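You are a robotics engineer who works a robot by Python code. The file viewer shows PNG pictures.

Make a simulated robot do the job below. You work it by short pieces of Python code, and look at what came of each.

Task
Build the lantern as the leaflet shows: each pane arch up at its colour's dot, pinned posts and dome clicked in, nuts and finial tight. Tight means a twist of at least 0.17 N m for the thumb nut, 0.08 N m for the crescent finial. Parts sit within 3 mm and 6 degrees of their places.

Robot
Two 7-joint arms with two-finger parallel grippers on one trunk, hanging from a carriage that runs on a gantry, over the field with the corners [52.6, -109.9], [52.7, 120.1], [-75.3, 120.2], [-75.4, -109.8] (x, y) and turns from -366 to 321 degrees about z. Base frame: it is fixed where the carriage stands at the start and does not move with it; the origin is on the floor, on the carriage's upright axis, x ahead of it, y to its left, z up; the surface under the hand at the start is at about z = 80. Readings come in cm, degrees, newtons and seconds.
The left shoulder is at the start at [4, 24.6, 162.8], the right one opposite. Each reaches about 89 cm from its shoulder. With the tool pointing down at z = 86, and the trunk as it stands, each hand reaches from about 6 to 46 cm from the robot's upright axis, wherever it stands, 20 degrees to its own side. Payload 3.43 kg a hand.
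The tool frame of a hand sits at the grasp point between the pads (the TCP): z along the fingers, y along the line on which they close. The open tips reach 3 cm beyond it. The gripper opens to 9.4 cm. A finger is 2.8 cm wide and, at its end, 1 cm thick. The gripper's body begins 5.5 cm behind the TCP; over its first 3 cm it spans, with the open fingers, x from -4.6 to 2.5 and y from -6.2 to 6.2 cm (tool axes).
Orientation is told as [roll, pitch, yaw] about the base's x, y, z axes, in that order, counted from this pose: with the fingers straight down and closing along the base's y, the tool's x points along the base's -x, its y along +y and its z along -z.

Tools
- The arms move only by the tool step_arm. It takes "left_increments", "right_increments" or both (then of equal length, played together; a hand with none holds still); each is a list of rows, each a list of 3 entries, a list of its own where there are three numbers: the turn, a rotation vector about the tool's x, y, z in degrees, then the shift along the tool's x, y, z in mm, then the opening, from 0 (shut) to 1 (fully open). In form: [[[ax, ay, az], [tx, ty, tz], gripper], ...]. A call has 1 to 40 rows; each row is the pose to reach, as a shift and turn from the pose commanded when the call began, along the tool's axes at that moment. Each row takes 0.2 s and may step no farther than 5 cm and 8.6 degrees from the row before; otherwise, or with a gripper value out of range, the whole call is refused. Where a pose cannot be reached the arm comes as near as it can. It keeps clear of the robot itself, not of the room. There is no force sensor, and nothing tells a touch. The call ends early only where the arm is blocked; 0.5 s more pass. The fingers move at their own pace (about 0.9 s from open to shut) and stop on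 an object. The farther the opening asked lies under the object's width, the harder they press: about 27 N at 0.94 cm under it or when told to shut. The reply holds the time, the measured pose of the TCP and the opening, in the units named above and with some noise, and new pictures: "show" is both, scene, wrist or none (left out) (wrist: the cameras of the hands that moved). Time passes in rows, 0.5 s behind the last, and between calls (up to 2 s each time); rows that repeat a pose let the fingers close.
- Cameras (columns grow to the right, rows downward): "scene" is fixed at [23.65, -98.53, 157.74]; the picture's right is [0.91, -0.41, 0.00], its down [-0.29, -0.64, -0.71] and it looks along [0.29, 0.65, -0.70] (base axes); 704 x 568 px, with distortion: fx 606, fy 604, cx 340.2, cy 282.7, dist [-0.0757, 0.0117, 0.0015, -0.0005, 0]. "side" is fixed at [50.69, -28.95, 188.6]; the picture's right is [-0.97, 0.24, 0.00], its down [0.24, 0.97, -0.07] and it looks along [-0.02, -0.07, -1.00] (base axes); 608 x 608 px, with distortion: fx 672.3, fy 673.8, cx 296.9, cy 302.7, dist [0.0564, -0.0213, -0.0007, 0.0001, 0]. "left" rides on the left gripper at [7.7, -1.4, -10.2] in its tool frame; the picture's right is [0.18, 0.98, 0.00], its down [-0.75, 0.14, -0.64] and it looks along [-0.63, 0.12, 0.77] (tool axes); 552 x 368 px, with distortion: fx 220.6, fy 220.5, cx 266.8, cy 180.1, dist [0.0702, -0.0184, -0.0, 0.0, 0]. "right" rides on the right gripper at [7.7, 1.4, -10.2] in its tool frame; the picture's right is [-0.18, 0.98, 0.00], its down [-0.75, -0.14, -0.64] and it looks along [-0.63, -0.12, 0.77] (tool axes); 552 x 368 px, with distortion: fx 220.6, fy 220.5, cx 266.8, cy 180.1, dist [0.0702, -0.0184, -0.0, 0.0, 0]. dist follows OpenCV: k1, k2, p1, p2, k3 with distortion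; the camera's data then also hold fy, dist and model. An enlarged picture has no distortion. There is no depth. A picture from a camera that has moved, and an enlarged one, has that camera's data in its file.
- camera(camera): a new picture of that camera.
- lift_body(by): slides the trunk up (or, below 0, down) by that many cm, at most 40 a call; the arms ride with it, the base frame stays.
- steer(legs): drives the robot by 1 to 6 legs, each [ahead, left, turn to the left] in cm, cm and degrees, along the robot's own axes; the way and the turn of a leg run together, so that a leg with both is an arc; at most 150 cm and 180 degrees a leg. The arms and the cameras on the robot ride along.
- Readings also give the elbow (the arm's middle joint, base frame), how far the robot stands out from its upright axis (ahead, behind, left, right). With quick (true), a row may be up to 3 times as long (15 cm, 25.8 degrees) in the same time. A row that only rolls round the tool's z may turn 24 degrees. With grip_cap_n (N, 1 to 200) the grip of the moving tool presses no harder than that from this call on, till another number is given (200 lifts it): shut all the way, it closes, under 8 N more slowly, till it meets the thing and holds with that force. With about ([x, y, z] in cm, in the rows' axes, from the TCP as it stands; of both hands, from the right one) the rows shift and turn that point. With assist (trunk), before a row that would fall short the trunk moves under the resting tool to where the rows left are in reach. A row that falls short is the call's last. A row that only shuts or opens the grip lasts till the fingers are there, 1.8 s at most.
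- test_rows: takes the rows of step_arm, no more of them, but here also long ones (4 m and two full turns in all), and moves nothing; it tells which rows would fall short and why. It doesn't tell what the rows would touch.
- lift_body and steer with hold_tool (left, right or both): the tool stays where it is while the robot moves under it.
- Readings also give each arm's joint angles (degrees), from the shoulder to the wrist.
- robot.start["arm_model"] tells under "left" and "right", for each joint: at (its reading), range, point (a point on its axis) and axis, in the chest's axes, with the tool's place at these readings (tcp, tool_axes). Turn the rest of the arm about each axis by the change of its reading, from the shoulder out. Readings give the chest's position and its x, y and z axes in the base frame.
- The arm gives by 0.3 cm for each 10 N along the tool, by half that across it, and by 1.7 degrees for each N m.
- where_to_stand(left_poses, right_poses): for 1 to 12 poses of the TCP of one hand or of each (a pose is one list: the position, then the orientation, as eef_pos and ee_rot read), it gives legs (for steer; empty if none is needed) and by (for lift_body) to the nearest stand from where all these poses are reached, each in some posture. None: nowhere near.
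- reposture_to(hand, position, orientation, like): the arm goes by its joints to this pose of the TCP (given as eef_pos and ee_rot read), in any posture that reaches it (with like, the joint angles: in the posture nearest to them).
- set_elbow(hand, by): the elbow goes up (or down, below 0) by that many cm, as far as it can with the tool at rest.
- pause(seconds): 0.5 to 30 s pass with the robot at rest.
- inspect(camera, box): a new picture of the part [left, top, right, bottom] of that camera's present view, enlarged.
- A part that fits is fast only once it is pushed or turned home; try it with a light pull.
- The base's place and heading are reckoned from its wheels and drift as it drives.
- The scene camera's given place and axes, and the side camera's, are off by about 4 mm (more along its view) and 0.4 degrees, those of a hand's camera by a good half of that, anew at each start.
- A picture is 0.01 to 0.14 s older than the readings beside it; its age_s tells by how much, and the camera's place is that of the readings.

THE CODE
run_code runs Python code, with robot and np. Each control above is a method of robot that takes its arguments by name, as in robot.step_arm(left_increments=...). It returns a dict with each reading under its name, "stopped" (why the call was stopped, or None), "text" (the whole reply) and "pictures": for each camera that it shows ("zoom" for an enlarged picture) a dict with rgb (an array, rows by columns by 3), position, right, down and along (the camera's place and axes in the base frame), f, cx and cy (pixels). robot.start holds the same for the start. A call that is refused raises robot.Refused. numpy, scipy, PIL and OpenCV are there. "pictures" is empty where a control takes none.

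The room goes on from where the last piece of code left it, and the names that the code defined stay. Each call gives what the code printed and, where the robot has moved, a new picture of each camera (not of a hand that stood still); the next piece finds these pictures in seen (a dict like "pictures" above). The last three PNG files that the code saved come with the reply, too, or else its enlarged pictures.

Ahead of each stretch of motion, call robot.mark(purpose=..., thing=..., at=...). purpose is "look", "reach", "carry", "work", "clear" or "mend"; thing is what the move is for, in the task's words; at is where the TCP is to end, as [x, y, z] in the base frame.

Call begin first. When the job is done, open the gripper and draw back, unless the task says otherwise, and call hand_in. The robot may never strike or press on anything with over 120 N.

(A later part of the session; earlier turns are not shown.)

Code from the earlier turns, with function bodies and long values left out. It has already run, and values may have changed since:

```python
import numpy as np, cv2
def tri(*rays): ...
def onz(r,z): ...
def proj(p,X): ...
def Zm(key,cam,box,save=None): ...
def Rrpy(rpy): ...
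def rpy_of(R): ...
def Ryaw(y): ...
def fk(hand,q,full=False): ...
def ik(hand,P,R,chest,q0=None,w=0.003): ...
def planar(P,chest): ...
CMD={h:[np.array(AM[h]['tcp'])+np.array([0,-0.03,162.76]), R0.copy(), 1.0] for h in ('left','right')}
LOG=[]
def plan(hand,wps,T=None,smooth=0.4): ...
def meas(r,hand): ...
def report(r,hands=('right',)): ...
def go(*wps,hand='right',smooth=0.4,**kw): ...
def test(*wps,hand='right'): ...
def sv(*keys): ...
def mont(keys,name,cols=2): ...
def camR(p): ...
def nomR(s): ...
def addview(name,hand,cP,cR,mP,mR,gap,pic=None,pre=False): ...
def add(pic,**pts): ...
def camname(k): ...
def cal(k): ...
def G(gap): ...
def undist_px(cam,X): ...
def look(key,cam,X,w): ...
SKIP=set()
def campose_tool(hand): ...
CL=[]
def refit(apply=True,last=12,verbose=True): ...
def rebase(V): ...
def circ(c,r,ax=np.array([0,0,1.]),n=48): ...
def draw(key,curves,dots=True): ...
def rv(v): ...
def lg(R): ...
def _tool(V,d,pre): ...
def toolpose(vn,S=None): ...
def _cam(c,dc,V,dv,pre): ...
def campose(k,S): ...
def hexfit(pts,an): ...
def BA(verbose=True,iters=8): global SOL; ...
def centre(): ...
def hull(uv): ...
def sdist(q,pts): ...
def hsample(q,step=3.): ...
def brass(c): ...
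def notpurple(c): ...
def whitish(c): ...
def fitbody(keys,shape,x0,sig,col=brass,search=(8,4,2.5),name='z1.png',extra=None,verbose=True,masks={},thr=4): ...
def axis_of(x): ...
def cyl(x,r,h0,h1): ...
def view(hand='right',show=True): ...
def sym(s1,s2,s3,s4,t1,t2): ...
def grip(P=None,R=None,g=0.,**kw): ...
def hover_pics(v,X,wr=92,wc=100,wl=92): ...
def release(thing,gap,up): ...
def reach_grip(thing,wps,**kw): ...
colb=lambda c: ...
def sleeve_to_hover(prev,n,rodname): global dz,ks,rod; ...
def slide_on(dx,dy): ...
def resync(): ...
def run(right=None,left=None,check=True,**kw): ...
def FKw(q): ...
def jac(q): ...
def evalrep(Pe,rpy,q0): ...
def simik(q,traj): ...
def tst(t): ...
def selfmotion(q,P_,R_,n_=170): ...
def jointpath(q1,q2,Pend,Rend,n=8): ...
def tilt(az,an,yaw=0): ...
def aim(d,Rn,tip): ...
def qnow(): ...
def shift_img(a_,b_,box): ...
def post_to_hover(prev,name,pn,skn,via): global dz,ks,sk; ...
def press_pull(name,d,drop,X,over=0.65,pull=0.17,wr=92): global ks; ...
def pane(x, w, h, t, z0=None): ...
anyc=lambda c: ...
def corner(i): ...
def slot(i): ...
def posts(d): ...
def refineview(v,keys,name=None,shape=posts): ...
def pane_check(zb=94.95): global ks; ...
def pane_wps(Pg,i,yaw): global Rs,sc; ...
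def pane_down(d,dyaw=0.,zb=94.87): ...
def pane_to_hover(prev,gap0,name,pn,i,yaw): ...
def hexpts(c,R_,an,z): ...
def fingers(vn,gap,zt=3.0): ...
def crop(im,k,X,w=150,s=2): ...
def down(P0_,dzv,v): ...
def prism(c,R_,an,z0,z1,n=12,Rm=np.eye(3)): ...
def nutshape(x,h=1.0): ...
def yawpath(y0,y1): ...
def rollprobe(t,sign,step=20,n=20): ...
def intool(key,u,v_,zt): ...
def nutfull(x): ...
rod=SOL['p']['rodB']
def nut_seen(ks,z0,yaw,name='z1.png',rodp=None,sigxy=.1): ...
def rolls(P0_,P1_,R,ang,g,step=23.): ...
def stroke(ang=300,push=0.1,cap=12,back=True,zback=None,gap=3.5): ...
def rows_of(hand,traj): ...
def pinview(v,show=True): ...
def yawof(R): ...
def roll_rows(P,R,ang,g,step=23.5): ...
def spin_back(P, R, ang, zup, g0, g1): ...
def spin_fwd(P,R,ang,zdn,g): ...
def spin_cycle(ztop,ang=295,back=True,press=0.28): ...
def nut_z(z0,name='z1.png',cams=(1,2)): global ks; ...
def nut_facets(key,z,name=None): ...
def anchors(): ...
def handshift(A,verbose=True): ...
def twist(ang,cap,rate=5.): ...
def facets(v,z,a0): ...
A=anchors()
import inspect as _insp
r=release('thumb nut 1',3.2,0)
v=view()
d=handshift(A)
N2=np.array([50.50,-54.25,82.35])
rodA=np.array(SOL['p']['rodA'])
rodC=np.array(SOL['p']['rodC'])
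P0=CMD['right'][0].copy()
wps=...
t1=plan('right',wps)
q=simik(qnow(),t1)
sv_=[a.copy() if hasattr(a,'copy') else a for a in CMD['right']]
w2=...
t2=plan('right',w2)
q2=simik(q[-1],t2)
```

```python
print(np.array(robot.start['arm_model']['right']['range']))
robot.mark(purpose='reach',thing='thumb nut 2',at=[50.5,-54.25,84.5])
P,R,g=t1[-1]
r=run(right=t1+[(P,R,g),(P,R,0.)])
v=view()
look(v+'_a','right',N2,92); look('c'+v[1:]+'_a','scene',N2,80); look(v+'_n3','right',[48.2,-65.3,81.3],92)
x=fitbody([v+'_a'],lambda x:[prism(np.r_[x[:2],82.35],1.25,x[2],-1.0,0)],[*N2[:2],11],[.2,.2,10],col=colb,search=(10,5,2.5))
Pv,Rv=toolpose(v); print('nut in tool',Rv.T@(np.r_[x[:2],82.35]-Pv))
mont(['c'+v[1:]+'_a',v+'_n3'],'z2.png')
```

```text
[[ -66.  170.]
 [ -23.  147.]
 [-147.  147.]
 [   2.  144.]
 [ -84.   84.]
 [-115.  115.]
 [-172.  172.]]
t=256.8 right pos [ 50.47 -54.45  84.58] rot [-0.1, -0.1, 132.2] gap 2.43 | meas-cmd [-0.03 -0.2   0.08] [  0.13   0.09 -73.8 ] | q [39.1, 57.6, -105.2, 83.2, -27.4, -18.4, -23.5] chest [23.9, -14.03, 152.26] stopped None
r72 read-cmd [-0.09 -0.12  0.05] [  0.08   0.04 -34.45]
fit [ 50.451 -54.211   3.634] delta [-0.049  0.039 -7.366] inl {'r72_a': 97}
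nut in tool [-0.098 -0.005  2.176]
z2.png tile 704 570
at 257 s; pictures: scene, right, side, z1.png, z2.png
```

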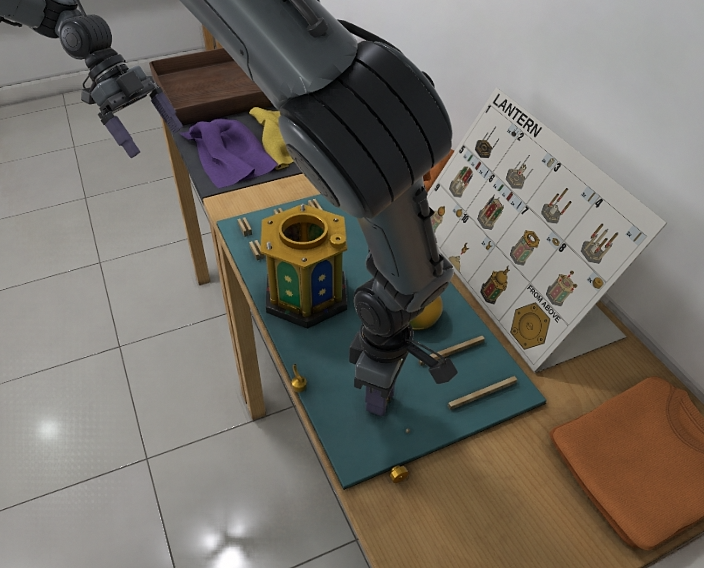

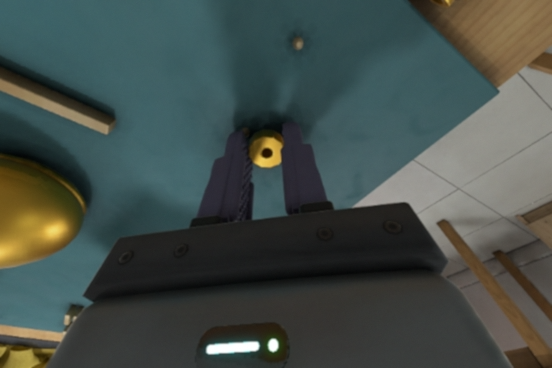

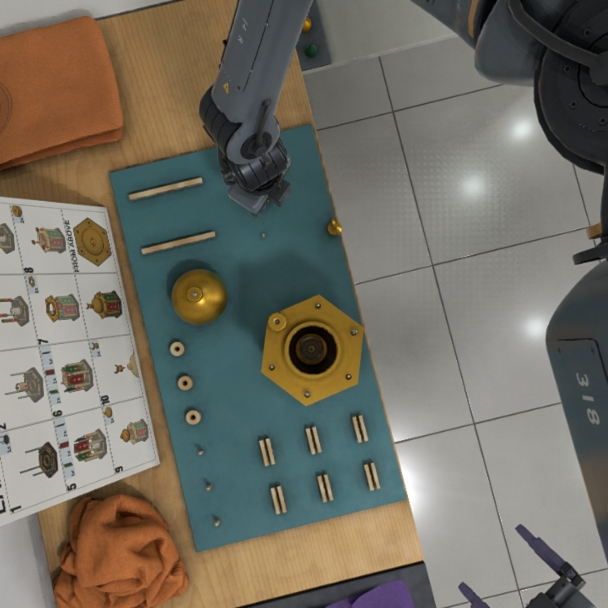

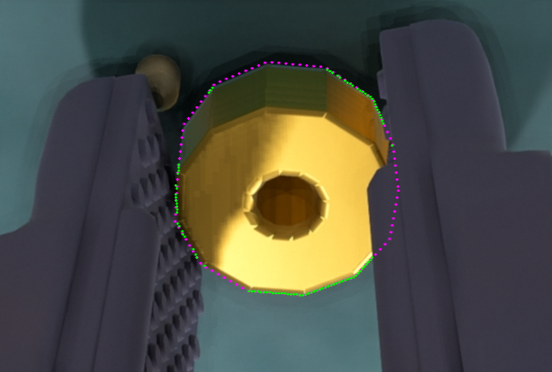

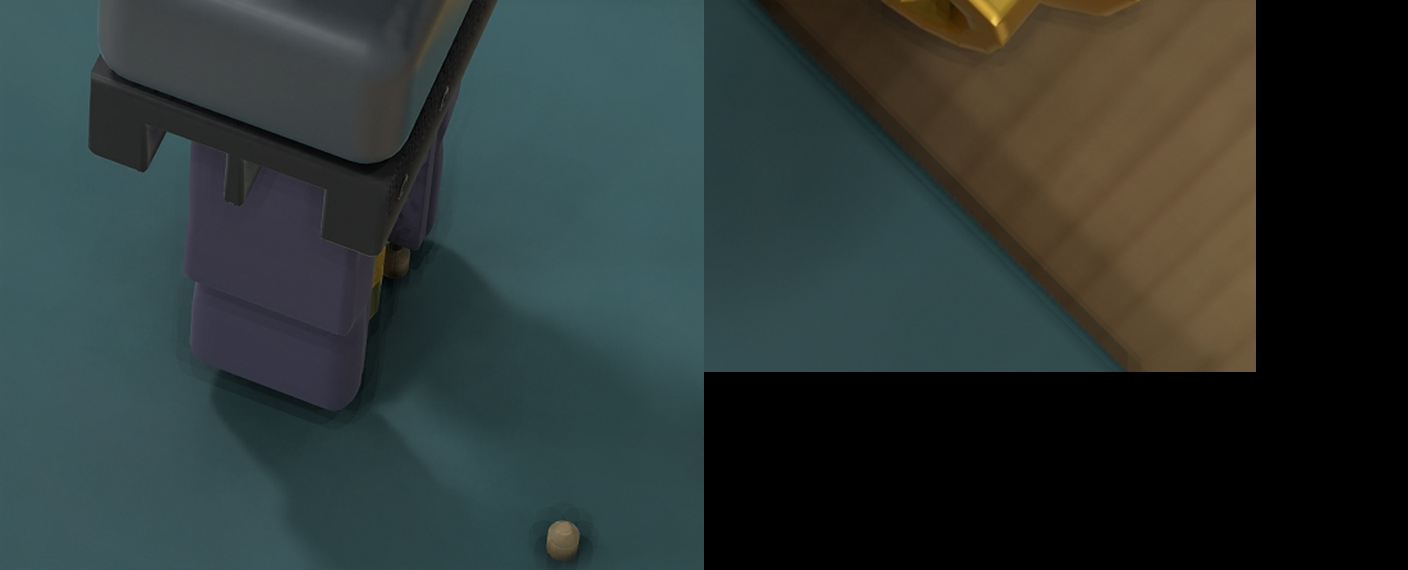

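```python
import types,builtins
used={}
def names(co):
    s=set(co.co_names)
    for c in co.co_consts:
        if isinstance(c,types.CodeType): s|=names(c)
    return s
for n,f in list(globals().items()):
    if isinstance(f,types.FunctionType) and f.__globals__ is globals():
        for g_ in names(f.__code__):
            if g_ in globals() and not callable(globals()[g_]) and not isinstance(globals()[g_],types.ModuleType): used.setdefault(g_,[]).append(n)
for k,v_ in used.items(): print(k,v_[:8])
```

```text
robot ['zoom', 'run', 'test', 'undist_px', 'campose_tool', 'release', 'reach_grip', 'sleeve_to_hover']
save ['zoom', 'zrot', 'sv', 'mont', 'fitbody', 'press_pull', 'pane_down']
c_ ['proj', 'camR', 'nomR', 'sdist', 'hsample', 'prism']
Z ['Zm', 'sv', 'mont', 'cal', 'BA', 'draw', 'fitbody', 'shift_img']
R0 ['Rrpy', 'rpy_of']
AM ['fk', 'ik']
x ['ik', 'refit', 'fitbody', 'handshift']
CMD ['plan', 'rows_of', 'report', 'view', 'refit', 'grip', 'release', 'sleeve_to_hover']
LAST ['report', 'resync', 'qnow', 'f']
LOG ['report', 'view']
VIEW ['addview', 'toolpose', 'campose', 'BA', 'view']
MOUNT ['addview', 'campose_tool', '_cam']
OBS ['add', 'BA']
SOL ['toolpose', 'cal', 'BA', 'centre', 'sleeve_to_hover', 'post_to_hover', 'corner', 'slot']
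PV ['campose', 'BA', 'look', 'intool']
FIX ['BA', '_cam']
SAMEZ ['BA']
SAMEXY ['BA']
HEX ['BA']
TOOLPT ['BA']
EXTRA ['BA']
CL ['view', 'refit', 'resync', 'press_pull', 'pane_down', 'f', 'nut_z']
CUR ['view', 'look']
NV ['view']
SKIP ['refit', 'press_pull', 'nut_z']
FIXR ['_cam']
ks ['sleeve_to_hover', 'post_to_hover', 'press_pull', 'pane_check', 'nut_z']
LS ['sleeve_to_hover', 'post_to_hover']
dz ['sleeve_to_hover', 'evalrep', 'post_to_hover']
rod ['sleeve_to_hover', 'nut_seen', 'nut_z', 'nut_facets', 'facets']
Rh ['FKw', 'evalrep']
chest ['FKw', 'evalrep']
q ['evalrep']
sk ['post_to_hover']
DZP ['pane_to_hover', 'pane_check', 'pane_wps']
sc ['pane_to_hover', 'pane_check', 'pane_wps', 'pane_down']
PP ['pane_to_hover']
Rs ['pane_check', 'pane_wps']
ANCH ['anchors']
at 257 s; pictures: none, as the robot has not moved
```

```python
R0=np.diag([-1.,1.,-1.])
LOG.pop(); CL.pop(); 
report(r,['right'])
v=view()
print(rpy_of(CMD['right'][1]))
look(v+'_a','right',N2,92)
x=fitbody([v+'_a'],lambda x:[prism(np.r_[x[:2],82.35],1.25,x[2],-1.0,0)],[*N2[:2],11],[.2,.2,10],col=colb,search=(10,5,2.5),masks={v+'_a':lambda u,w:u<365})
Pv,Rv=toolpose(v); ntool=Rv.T@(np.r_[x[:2],82.35]-Pv); print('nut in tool',ntool)
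Rh_=Ryaw(305)
hov=np.r_[rodA[:2]-(Rh_@ntool)[:2],100.05]
w2=[dict(P=[50.5,-54.25,88],v=12),dict(P=[46.5,-42,101.2],R=Ryaw(240)),dict(P=hov+[0,0,1.0],R=Rh_),dict(P=hov,v=6)]
t2=plan('right',w2); q2=simik(qnow(),t2); print(len(t2),q2[-1].round(0),tst(t2))
print(np.array([np.r_[p_,rpy_of(R_)[2]] for p_,R_,_ in t2]).round(1))
```

```text
t=256.8 right pos [ 50.47 -54.45  84.58] rot [-0.1, -0.1, 132.2] gap 2.43 | meas-cmd [-0.03 -0.2   0.08] [ 0.14 -0.01  0.2 ] | q [39.1, 57.6, -105.2, 83.2, -27.4, -18.4, -23.5] chest [23.9, -14.03, 152.26] stopped None
r73 read-cmd [-0.09 -0.12  0.05] [ 0.09 -0.01  0.04]
[  0.   0. 132.]
fit [ 50.39  -54.239  11.468] delta [-0.11   0.011  0.468] inl {'r73_a': 81}
nut in tool [-0.096  0.002  2.176]
26 [  62.   34. -121.  123.  -60.  -45. -131.] every row is in reach
[[  50.5  -54.2   85.1  132. ]
 [  50.5  -54.2   86.7  132.7]
 [  50.3  -53.7   88.4  136.7]
 [  50.1  -52.9   89.5  144. ]
 [  49.8  -52.    90.4  152. ]
 [  49.5  -51.1   91.4  160. ]
 [  49.2  -50.2   92.4  168. ]
 [  48.9  -49.3   93.4  176. ]
 [  48.6  -48.4   94.4 -176. ]
 [  48.3  -47.4   95.3 -168. ]
 [  48.   -46.5   96.3 -160. ]
 [  47.7  -45.6   97.3 -152.1]
 [  47.4  -44.7   98.3 -144.1]
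 [  47.1  -43.8   99.2 -136.1]
 [  46.8  -42.9  100.2 -128.1]
 [  46.5  -41.8  100.9 -120.1]
 [  46.1  -40.5  101.2 -112.1]
 [  45.6  -38.9  101.2 -104.1]
 [  45.2  -37.4  101.1  -96.1]
 [  44.7  -35.9  101.1  -88.1]
 [  44.3  -34.3  101.1  -80.1]
 [  43.8  -32.8  101.1  -72.1]
 [  43.4  -31.2  101.1  -64.1]
 [  43.   -30.   100.8  -57.9]
 [  42.9  -29.5  100.4  -55.1]
 [  42.9  -29.5  100.   -55. ]]
at 257 s; pictures: scene, side, z1.png
```

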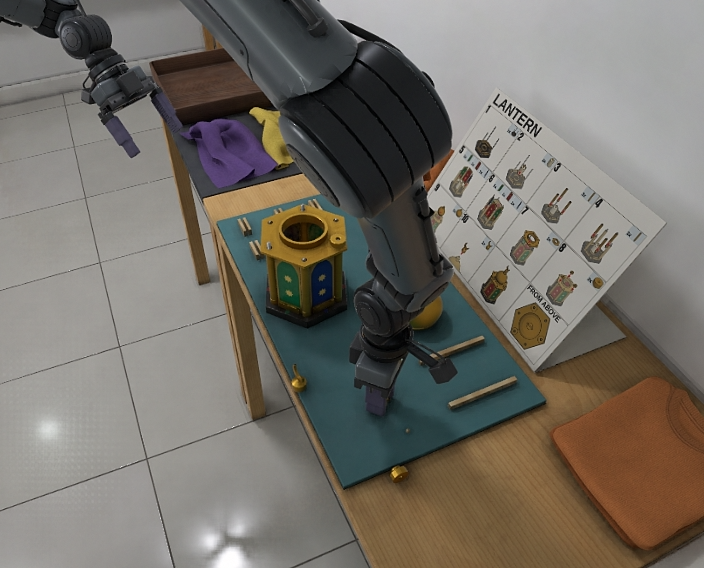

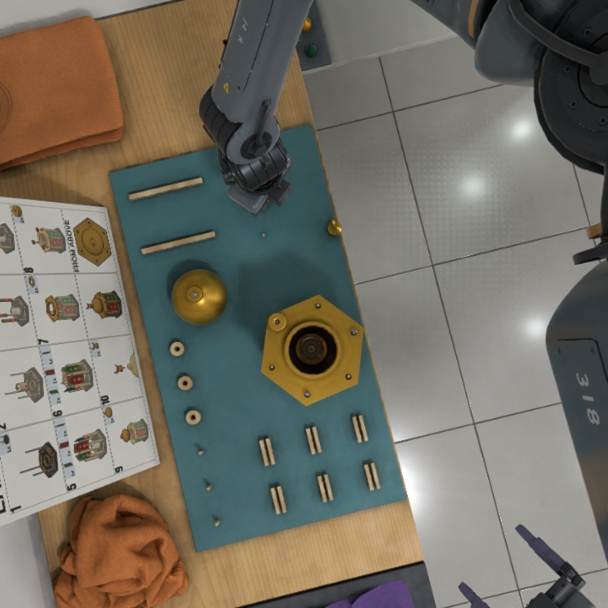

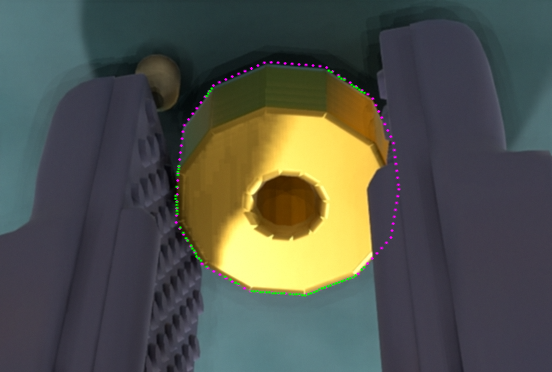

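```python
rodB=np.array(rod); rod=rodA.copy()
robot.mark(purpose='carry',thing='thumb nut 2',at=hov.round(2).tolist())
r=run(right=t2)
v=view(); refit()
ks=hover_pics(v,rod+[0,0,1.2],wr=92,wc=70,wl=60)
x=fitbody(ks,nutfull,[*rod[:2],97.87,11.5+173,0,0],[.2,.2,.2,10,2,2],col=colb,extra=[circ(rod,0.2),circ(rod-[0,0,0.6],0.3)])
Pv,Rv=toolpose(v); print('nut in tool',Rv.T@(x[:3]-Pv),'rod - nut',rod[:2]-x[:2])
```

```text
t=262.6 right pos [ 42.99 -29.47 100.1 ] rot [0.0, 0.1, -55.4] gap 2.43 | meas-cmd [0.13 0.02 0.05] [ 0.08  0.06 -0.4 ] | q [60.9, 34.7, -120.0, 123.5, -60.7, -45.0, -131.3] chest [23.93, -14.01, 152.19] stopped None
r74 read-cmd [0.07 0.04 0.03] [ 0.18 -0.03 -0.38]
off [-0.014 -0.018  0.038  0.049 -0.002 -0.122]
[[ 0.08 -0.13  0.04 -0.05  0.14 -0.22]
 [-0.02 -0.    0.04 -0.06 -0.06  0.03]
 [-0.06 -0.   -0.03  0.11  0.02  0.2 ]
 [-0.08 -0.05 -0.08  0.15  0.08 -0.2 ]
 [-0.02 -0.1   0.03  0.04 -0.01  0.16]
 [ 0.08  0.06 -0.01  0.13 -0.03 -0.26]]
fit [ 42.963 -29.564  97.85  183.904  -0.384   0.19 ] delta [ 0.05  -0.    -0.02  -0.596 -0.384  0.19 ] inl {'r74_a': 155, 'l74_a': 59, 'c74_a': 55}
nut in tool [-0.128 -0.001  2.213] rod - nut [-0.05  0.  ]
at 263 s; pictures: scene, right, side, z1.png
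```

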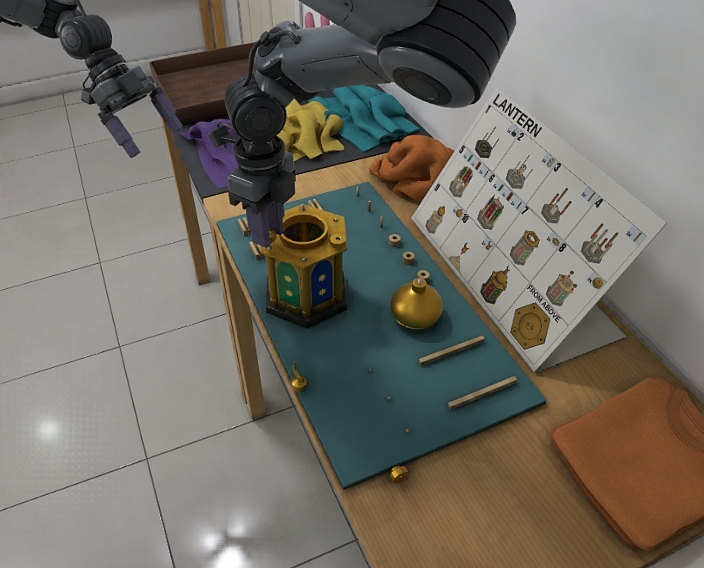

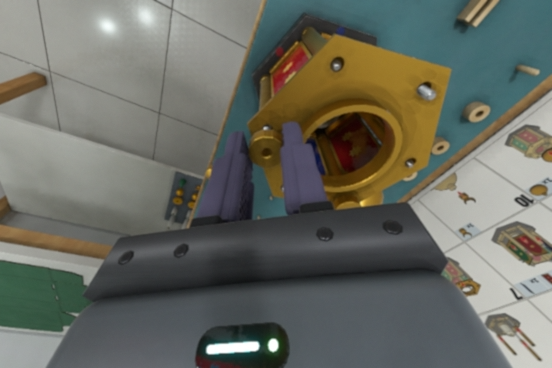

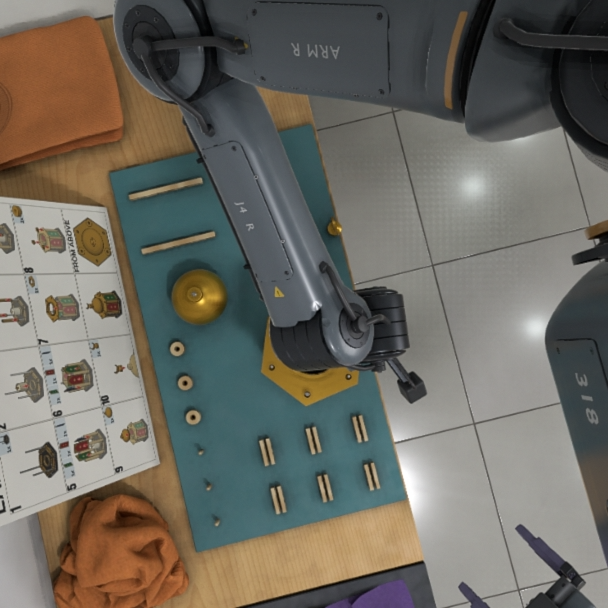

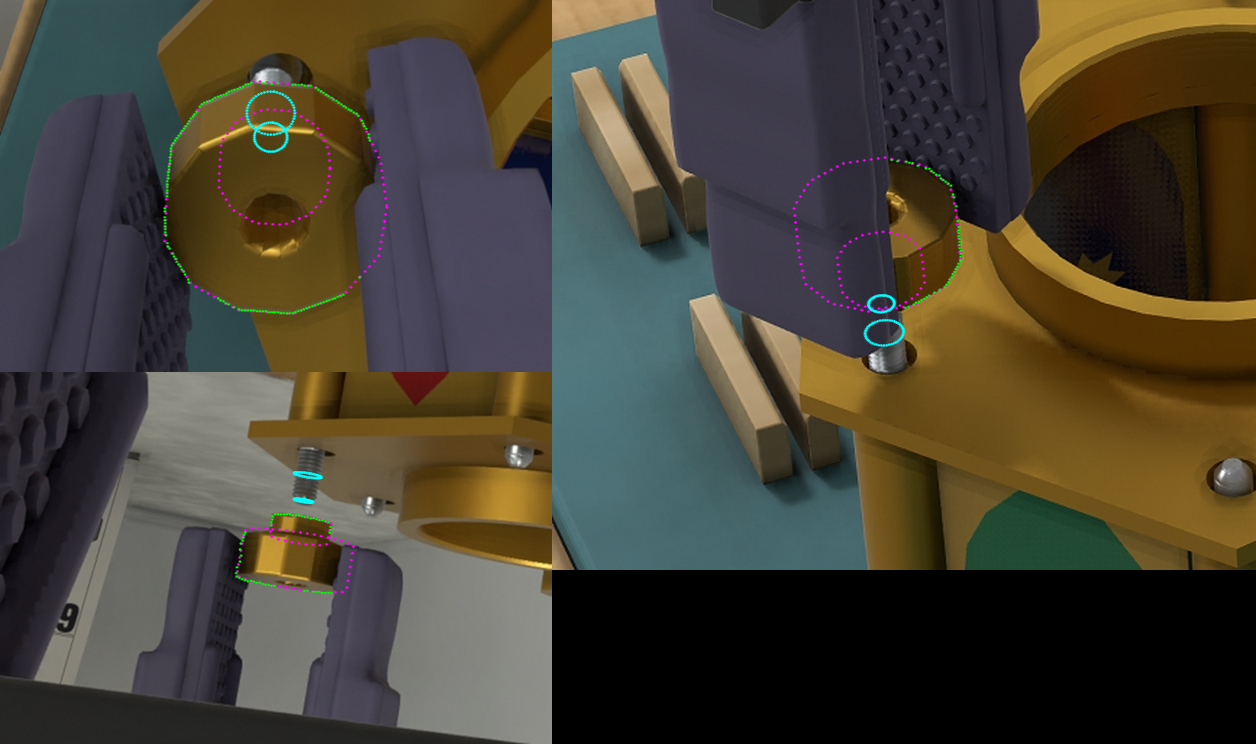

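```python
Pd=CMD['right'][0]+np.array([-0.05,0,-0.95])
robot.mark(purpose='carry',thing='thumb nut 2',at=Pd.round(2).tolist())
tt=plan('right',[dict(P=CMD['right'][0]+np.array([-0.05,0,-0.15]),t=0.2),dict(P=Pd,v=2.0)])
r=run(right=tt+[(Pd,tt[-1][1],0.),(Pd,tt[-1][1],G(3.1))])
x=nut_z(96.66,cams=(0,1,2))
```

```text
t=265.0 right pos [ 42.75 -29.3   99.11] rot [0.0, 0.0, -55.4] gap 3.48 | meas-cmd [-0.04  0.2  -0.03] [-0.05  0.   -0.28] | q [60.5, 34.1, -121.4, 121.6, -58.0, -45.2, -133.3] chest [23.92, -14.02, 152.41] stopped None
fit [ 42.874 -29.555  96.653] delta [-0.039  0.008 -0.007] inl {'r75_a': 141, 'l75_a': 54, 'c75_a': 52}
at 265 s; pictures: scene, right, side, z1.png
```

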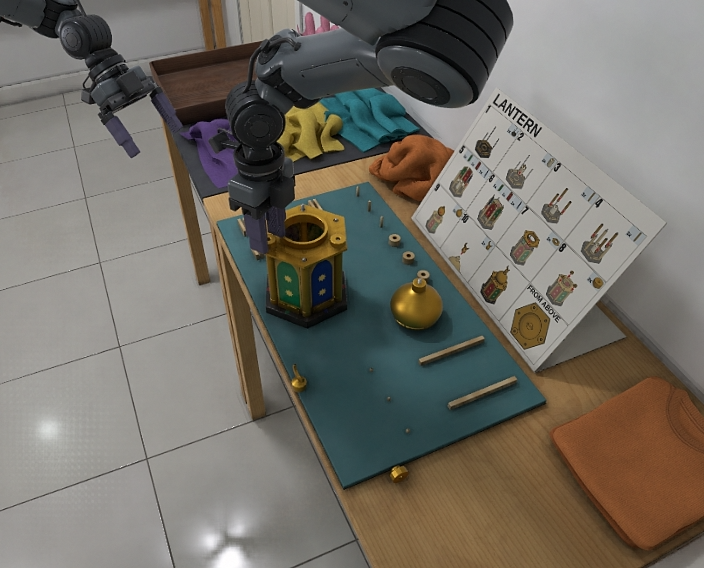

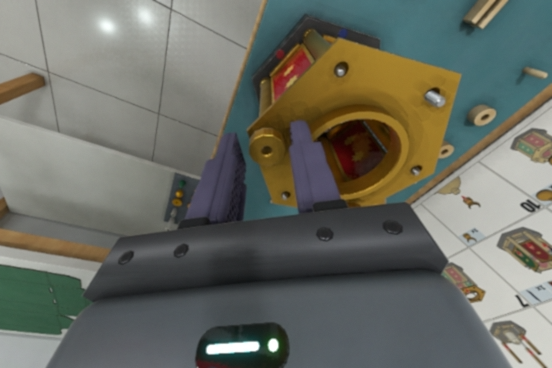

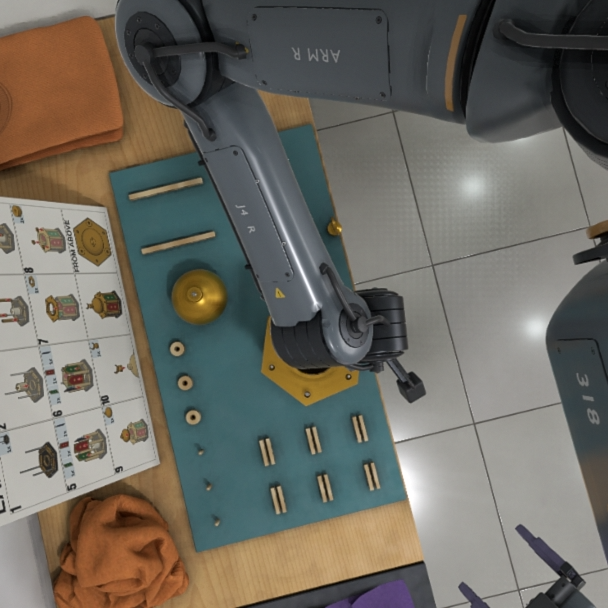

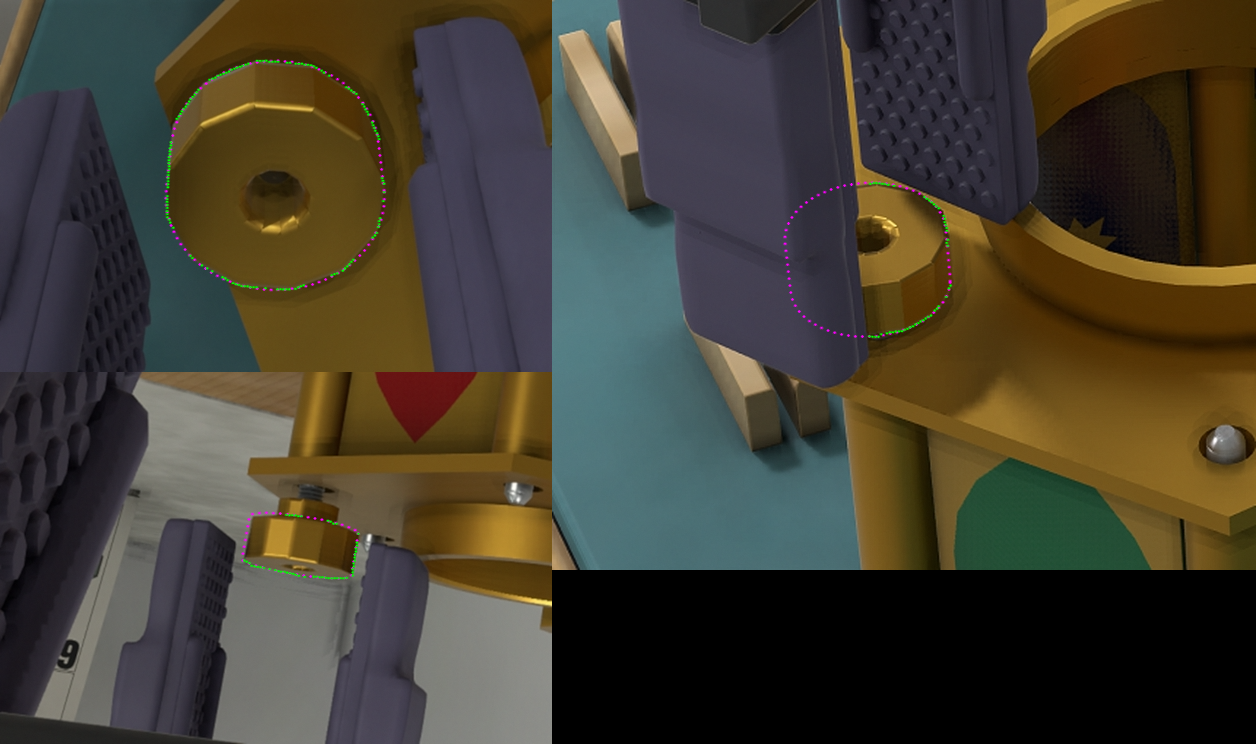

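```python
rod=np.array([42.89,-29.56,95.95])
robot.mark(purpose='work',thing='thumb nut 2',at=[42.89,-29.56,99.3])
Pu=np.r_[rod[:2],99.98]; Rc=CMD['right'][1]
tt=[(CMD['right'][0]*0.3+Pu*0.7,rv([0,0,6])@Rc,G(3.1)),(Pu,Ryaw(318),G(3.1)),(Pu,Ryaw(320),G(3.1)),(Pu,Ryaw(320),G(1.0))]
tt+=spin_fwd(Pu,Ryaw(320),305,96.66+3.0-0.05-0.28,G(1.0))
tt+=spin_back(tt[-1][0],tt[-1][1],305,96.66+3.3,G(1.0),G(1.0))
print(len(tt),tst(tt))
r=run(right=tt)
x=nut_z(96.58)
```

```text
37 every row is in reach
t=274.4 right pos [ 42.89 -29.49  99.86] rot [0.0, 0.0, -39.6] gap 0.97 | meas-cmd [ 0.    0.07 -0.1 ] [0.  0.  0.4] | q [68.5, 29.4, -129.9, 123.7, -54.2, -42.3, -143.0] chest [24.05, -14.03, 152.2] stopped None
fit [ 42.899 -29.567  96.602] delta [ 0.009 -0.007  0.022] inl {'l76_a': 64, 'c76_a': 79}
at 274 s; pictures: scene, right, side, z1.png
```

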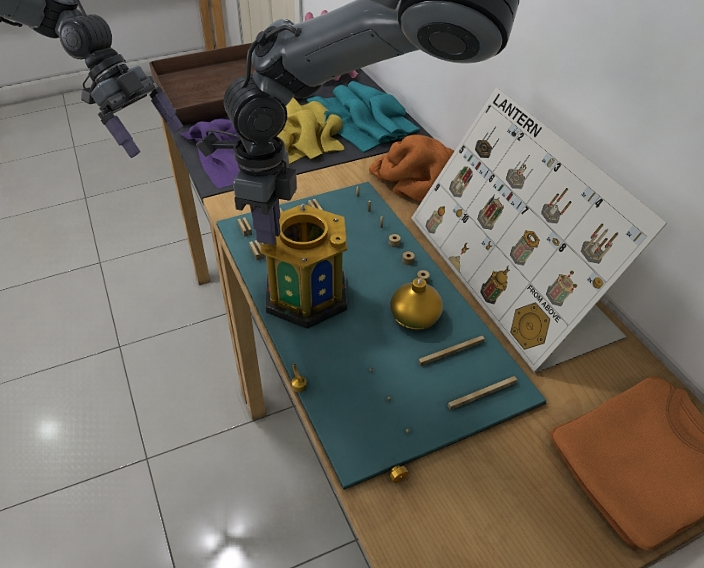

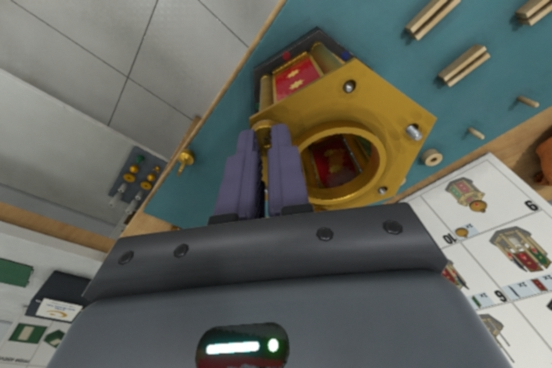

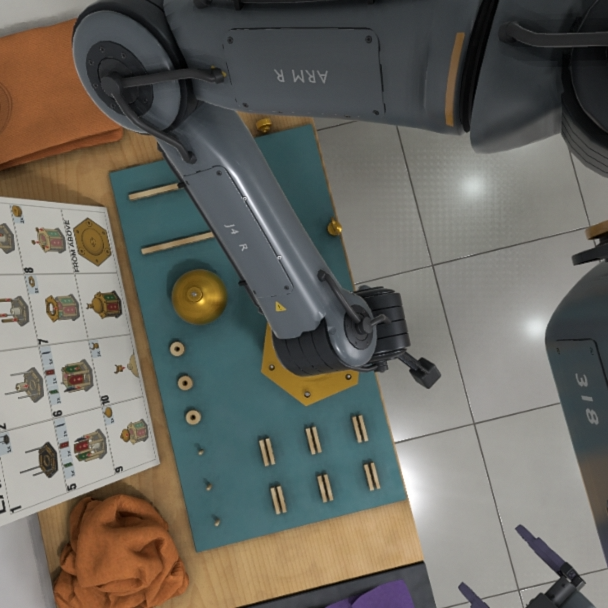

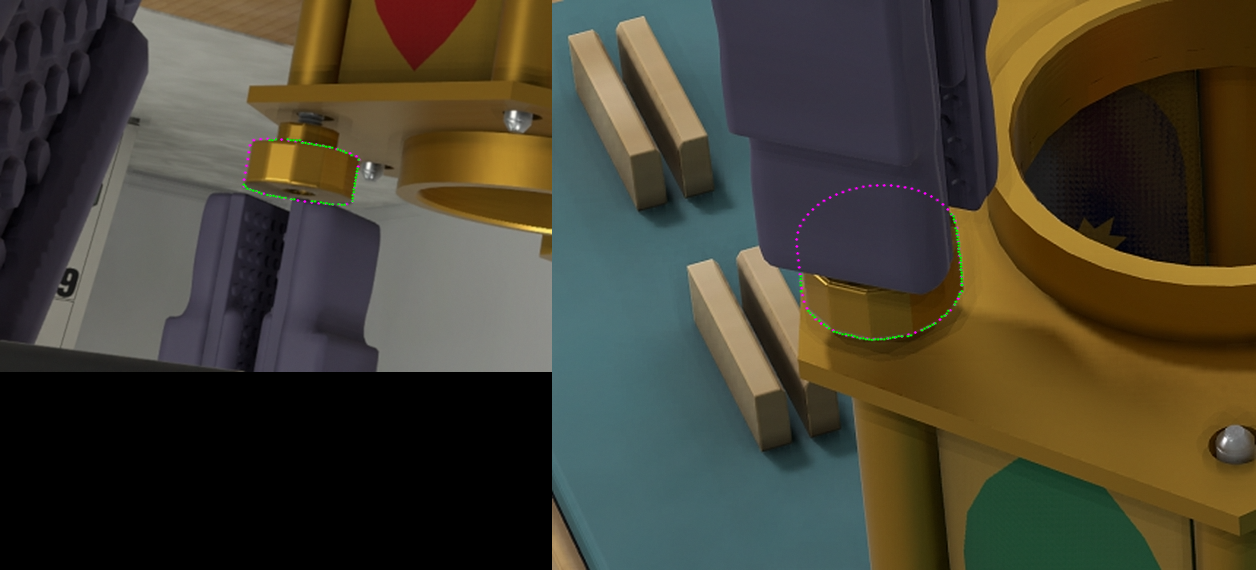

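```python
zt=96.60
for i in range(3):
    r=spin_cycle(zt,ang=305)
    x=nut_z(zt-0.085)
    if abs(x[2]-(zt-0.085))>0.05: print('unexpected'); break
    zt=x[2]
```

```text
t=281.4 right pos [ 42.89 -29.57  99.9 ] rot [0.3, -0.2, -39.8] gap 0.97 | meas-cmd [ 0.   -0.01  0.  ] [ 0.1  -0.35  0.2 ] | q [68.3, 29.5, -129.9, 123.7, -53.8, -42.8, -143.2] chest [24.06, -14.01, 152.25] stopped None
fit [ 42.901 -29.548  96.508] delta [ 0.011  0.012 -0.007] inl {'l77_a': 66, 'c77_a': 81}
t=288.4 right pos [ 42.93 -29.51  99.71] rot [-0.1, -0.1, -39.9] gap 0.97 | meas-cmd [ 0.04  0.05 -0.1 ] [-0.14 -0.01  0.1 ] | q [68.1, 29.3, -129.8, 123.1, -53.9, -42.3, -143.2] chest [23.95, -14.13, 152.42] stopped None
fit [ 42.908 -29.541  96.42 ] delta [ 0.018  0.019 -0.003] inl {'l78_a': 73, 'c78_a': 82}
t=295.5 right pos [ 42.95 -29.5   99.67] rot [0.0, 0.2, -40.0] gap 0.97 | meas-cmd [ 0.06  0.06 -0.05] [0.13 0.15 0.  ] | q [68.1, 29.7, -129.7, 123.1, -53.4, -42.2, -143.8] chest [23.95, -14.13, 152.37] stopped None
fit [ 42.911 -29.541  96.334] delta [ 0.021  0.019 -0.001] inl {'l79_a': 78, 'c79_a': 84}
at 295 s; pictures: scene, side, z1.png
```

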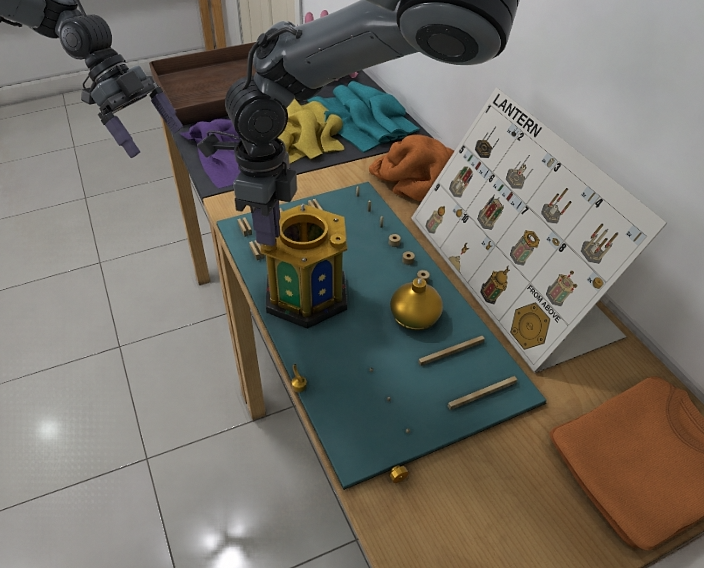

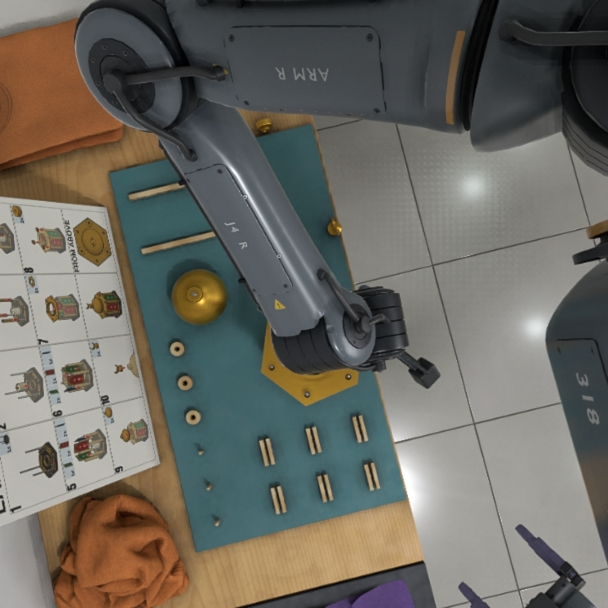

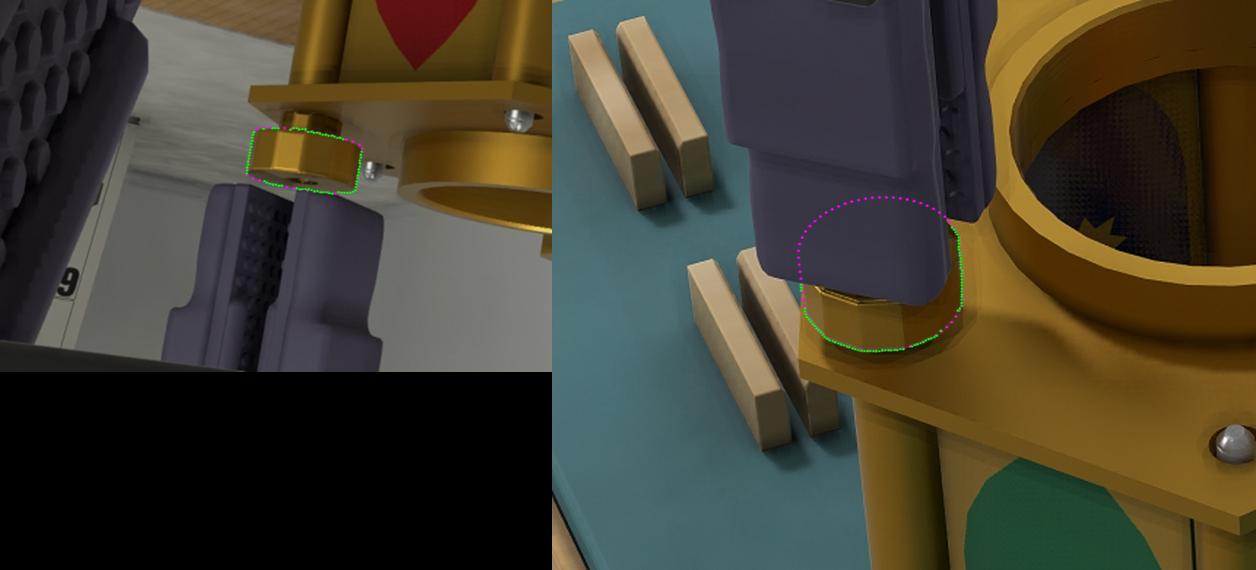

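```python
zt=96.334
P,R,g=CMD['right']
tt=spin_fwd(P,R,310,zt+3.0-0.05-0.28,g)
tt+=spin_back(tt[-1][0],tt[-1][1],193,96.25+3.3,g,g)
r=run(right=tt)
x=nut_z(96.25)
```

```text
t=301.6 right pos [ 43.03 -29.5   99.56] rot [0.0, 0.1, -156.7] gap 0.97 | meas-cmd [0.14 0.06 0.01] [ 0.04 -0.09  0.3 ] | q [59.1, 35.4, -118.7, 122.4, -60.5, -45.6, -31.9] chest [24.03, -14.03, 152.23] stopped None
fit [ 42.916 -29.537  96.267] delta [0.026 0.023 0.017] inl {'l80_a': 52, 'c80_a': 69}
at 302 s; pictures: scene, right, side, z1.png
```

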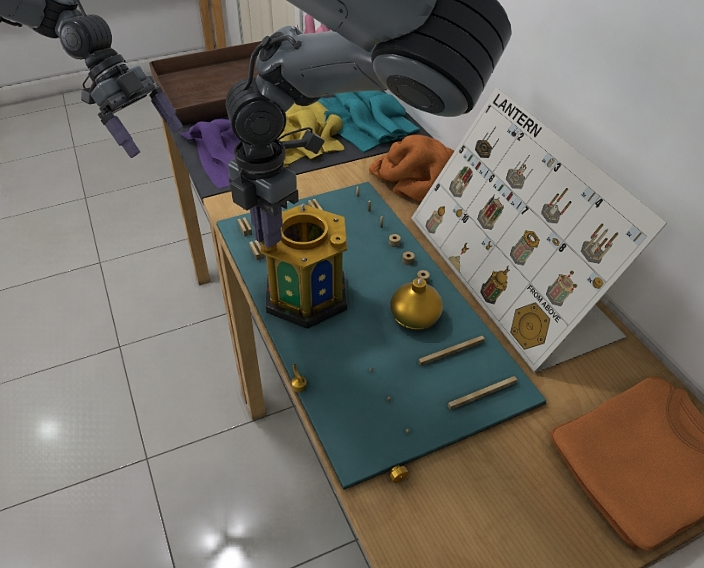

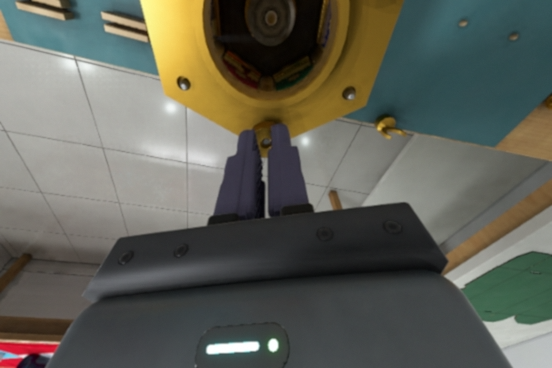

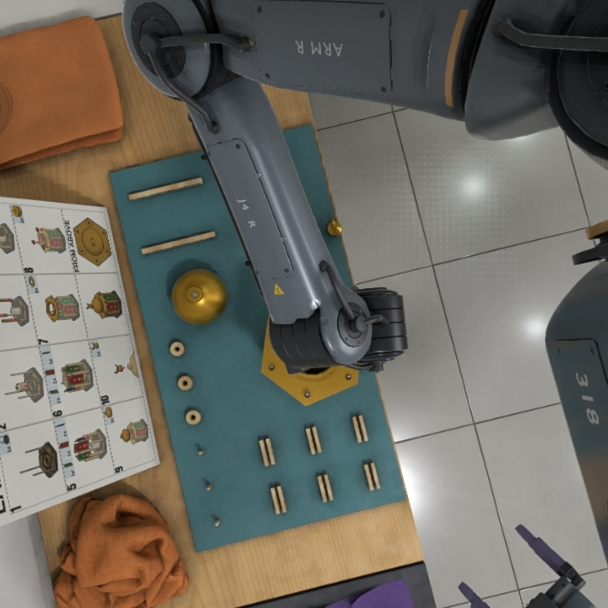

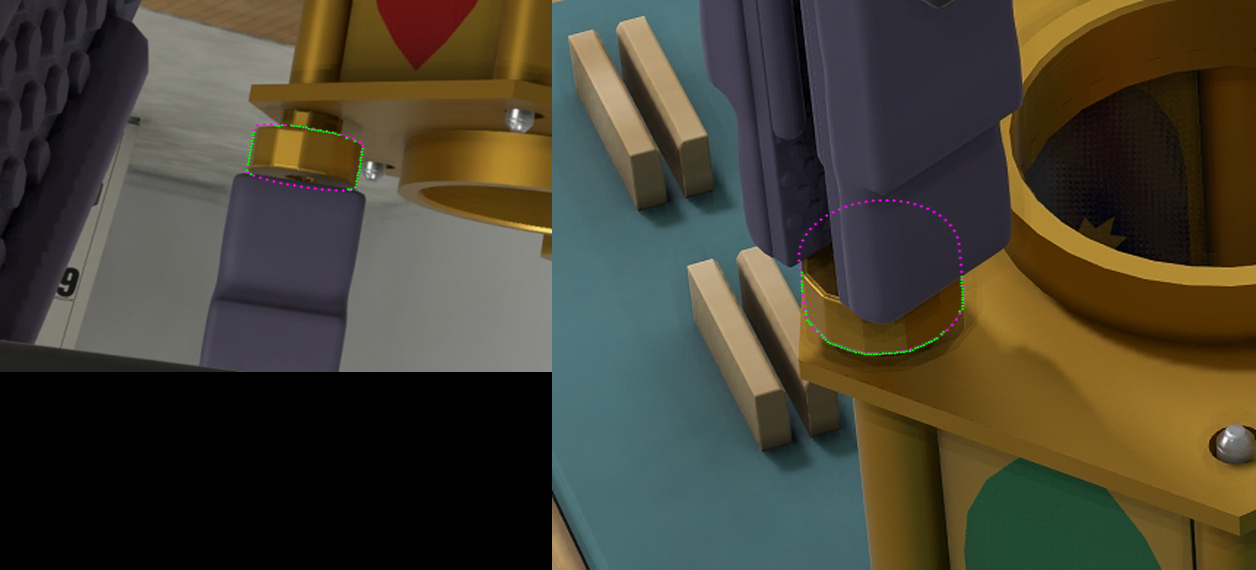

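```python
rod=np.array([42.90,-29.55,95.95])
P,R,g=CMD['right']; Pt=np.r_[rod[:2]-[0.02,0],98.35]
robot.mark(purpose='work',thing='thumb nut 2',at=Pt.round(2).tolist())
r=run(right=[(P,R,G(3.4)),(0.5*(P+Pt),R,G(3.4)),(Pt,R,G(3.4))])
v=view()
x=facets(v,96.26,0); x=facets(v,96.26,15)
```

```text
t=303.1 right pos [ 42.88 -29.59  98.33] rot [0.0, 0.1, -156.7] gap 3.39 | meas-cmd [ 0.   -0.04 -0.02] [ 0.04 -0.09  0.3 ] | q [58.6, 34.8, -120.3, 120.2, -57.2, -45.7, -34.4] chest [23.95, -13.98, 152.32] stopped None
r81 read-cmd [-0.02  0.07 -0.03] [ 0.04 -0.15  0.24]
corners at 26.0 nut in tool [-0.01 -0.    2.08]
corners at 25.8 nut in tool [-0.   -0.    2.08]
at 303 s; pictures: scene, right, side, z1.png
```

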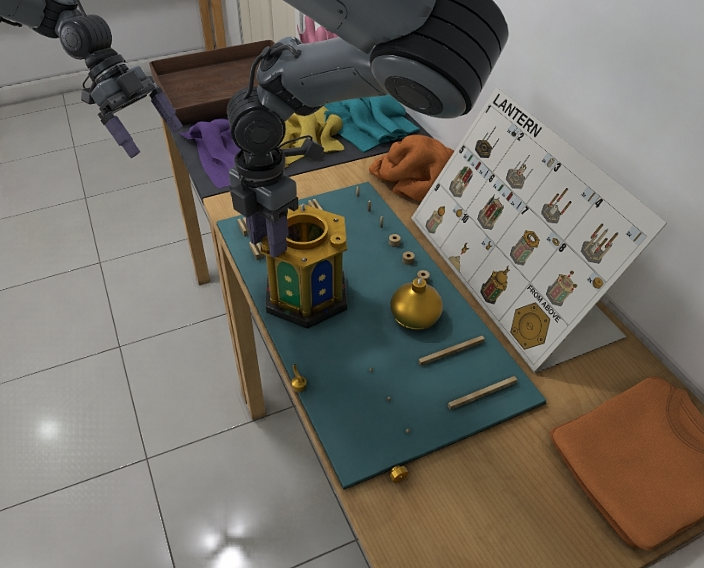

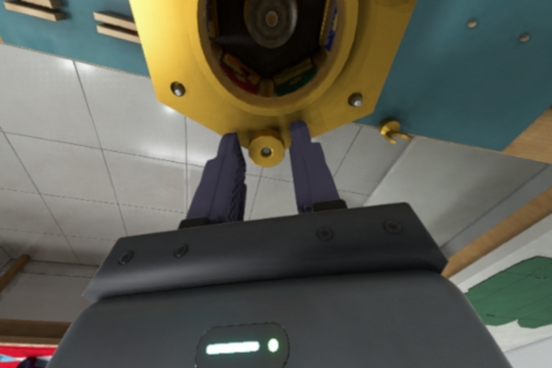

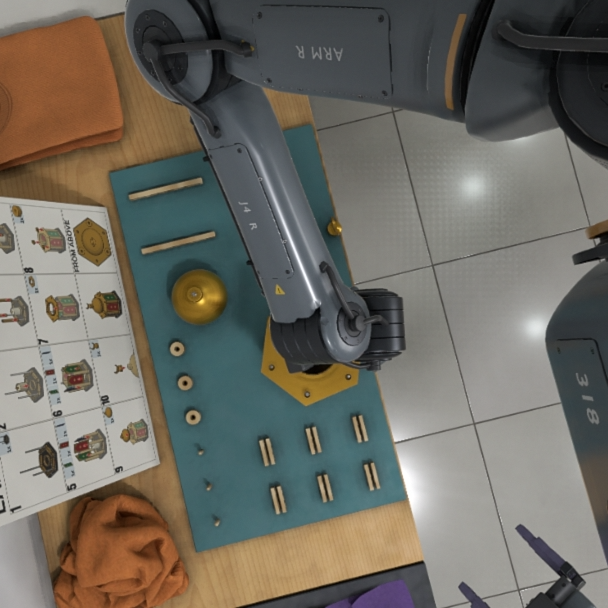

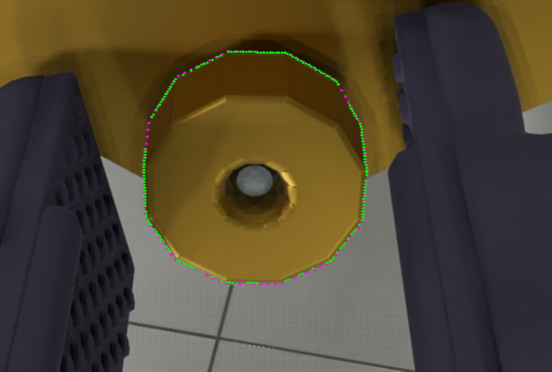

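```python
r=twist(24,12)
v=view(); SKIP.add(CL[-1][0])
x=facets(v,96.26,26); x=facets(v,96.26,11)
A=anchors(); print(len(A))
```

```text
t=306.0 right pos [ 42.88 -29.58  98.34] rot [-0.1, 0.0, 179.4] gap 2.31 | meas-cmd [ 0.   -0.03 -0.01] [ 0.1 -0.   0.4] | q [54.8, 36.7, -115.4, 120.0, -59.9, -47.0, -12.3] chest [23.94, -13.99, 152.32] stopped None
r82 read-cmd [ 0.02 -0.02 -0.02] [ 0.01 -0.01  0.29]
corners at 23.0 nut in tool [ 0.   -0.    2.08]
corners at 23.0 nut in tool [ 0.   -0.    2.08]
6
at 306 s; pictures: scene, right, side, z1.png
```

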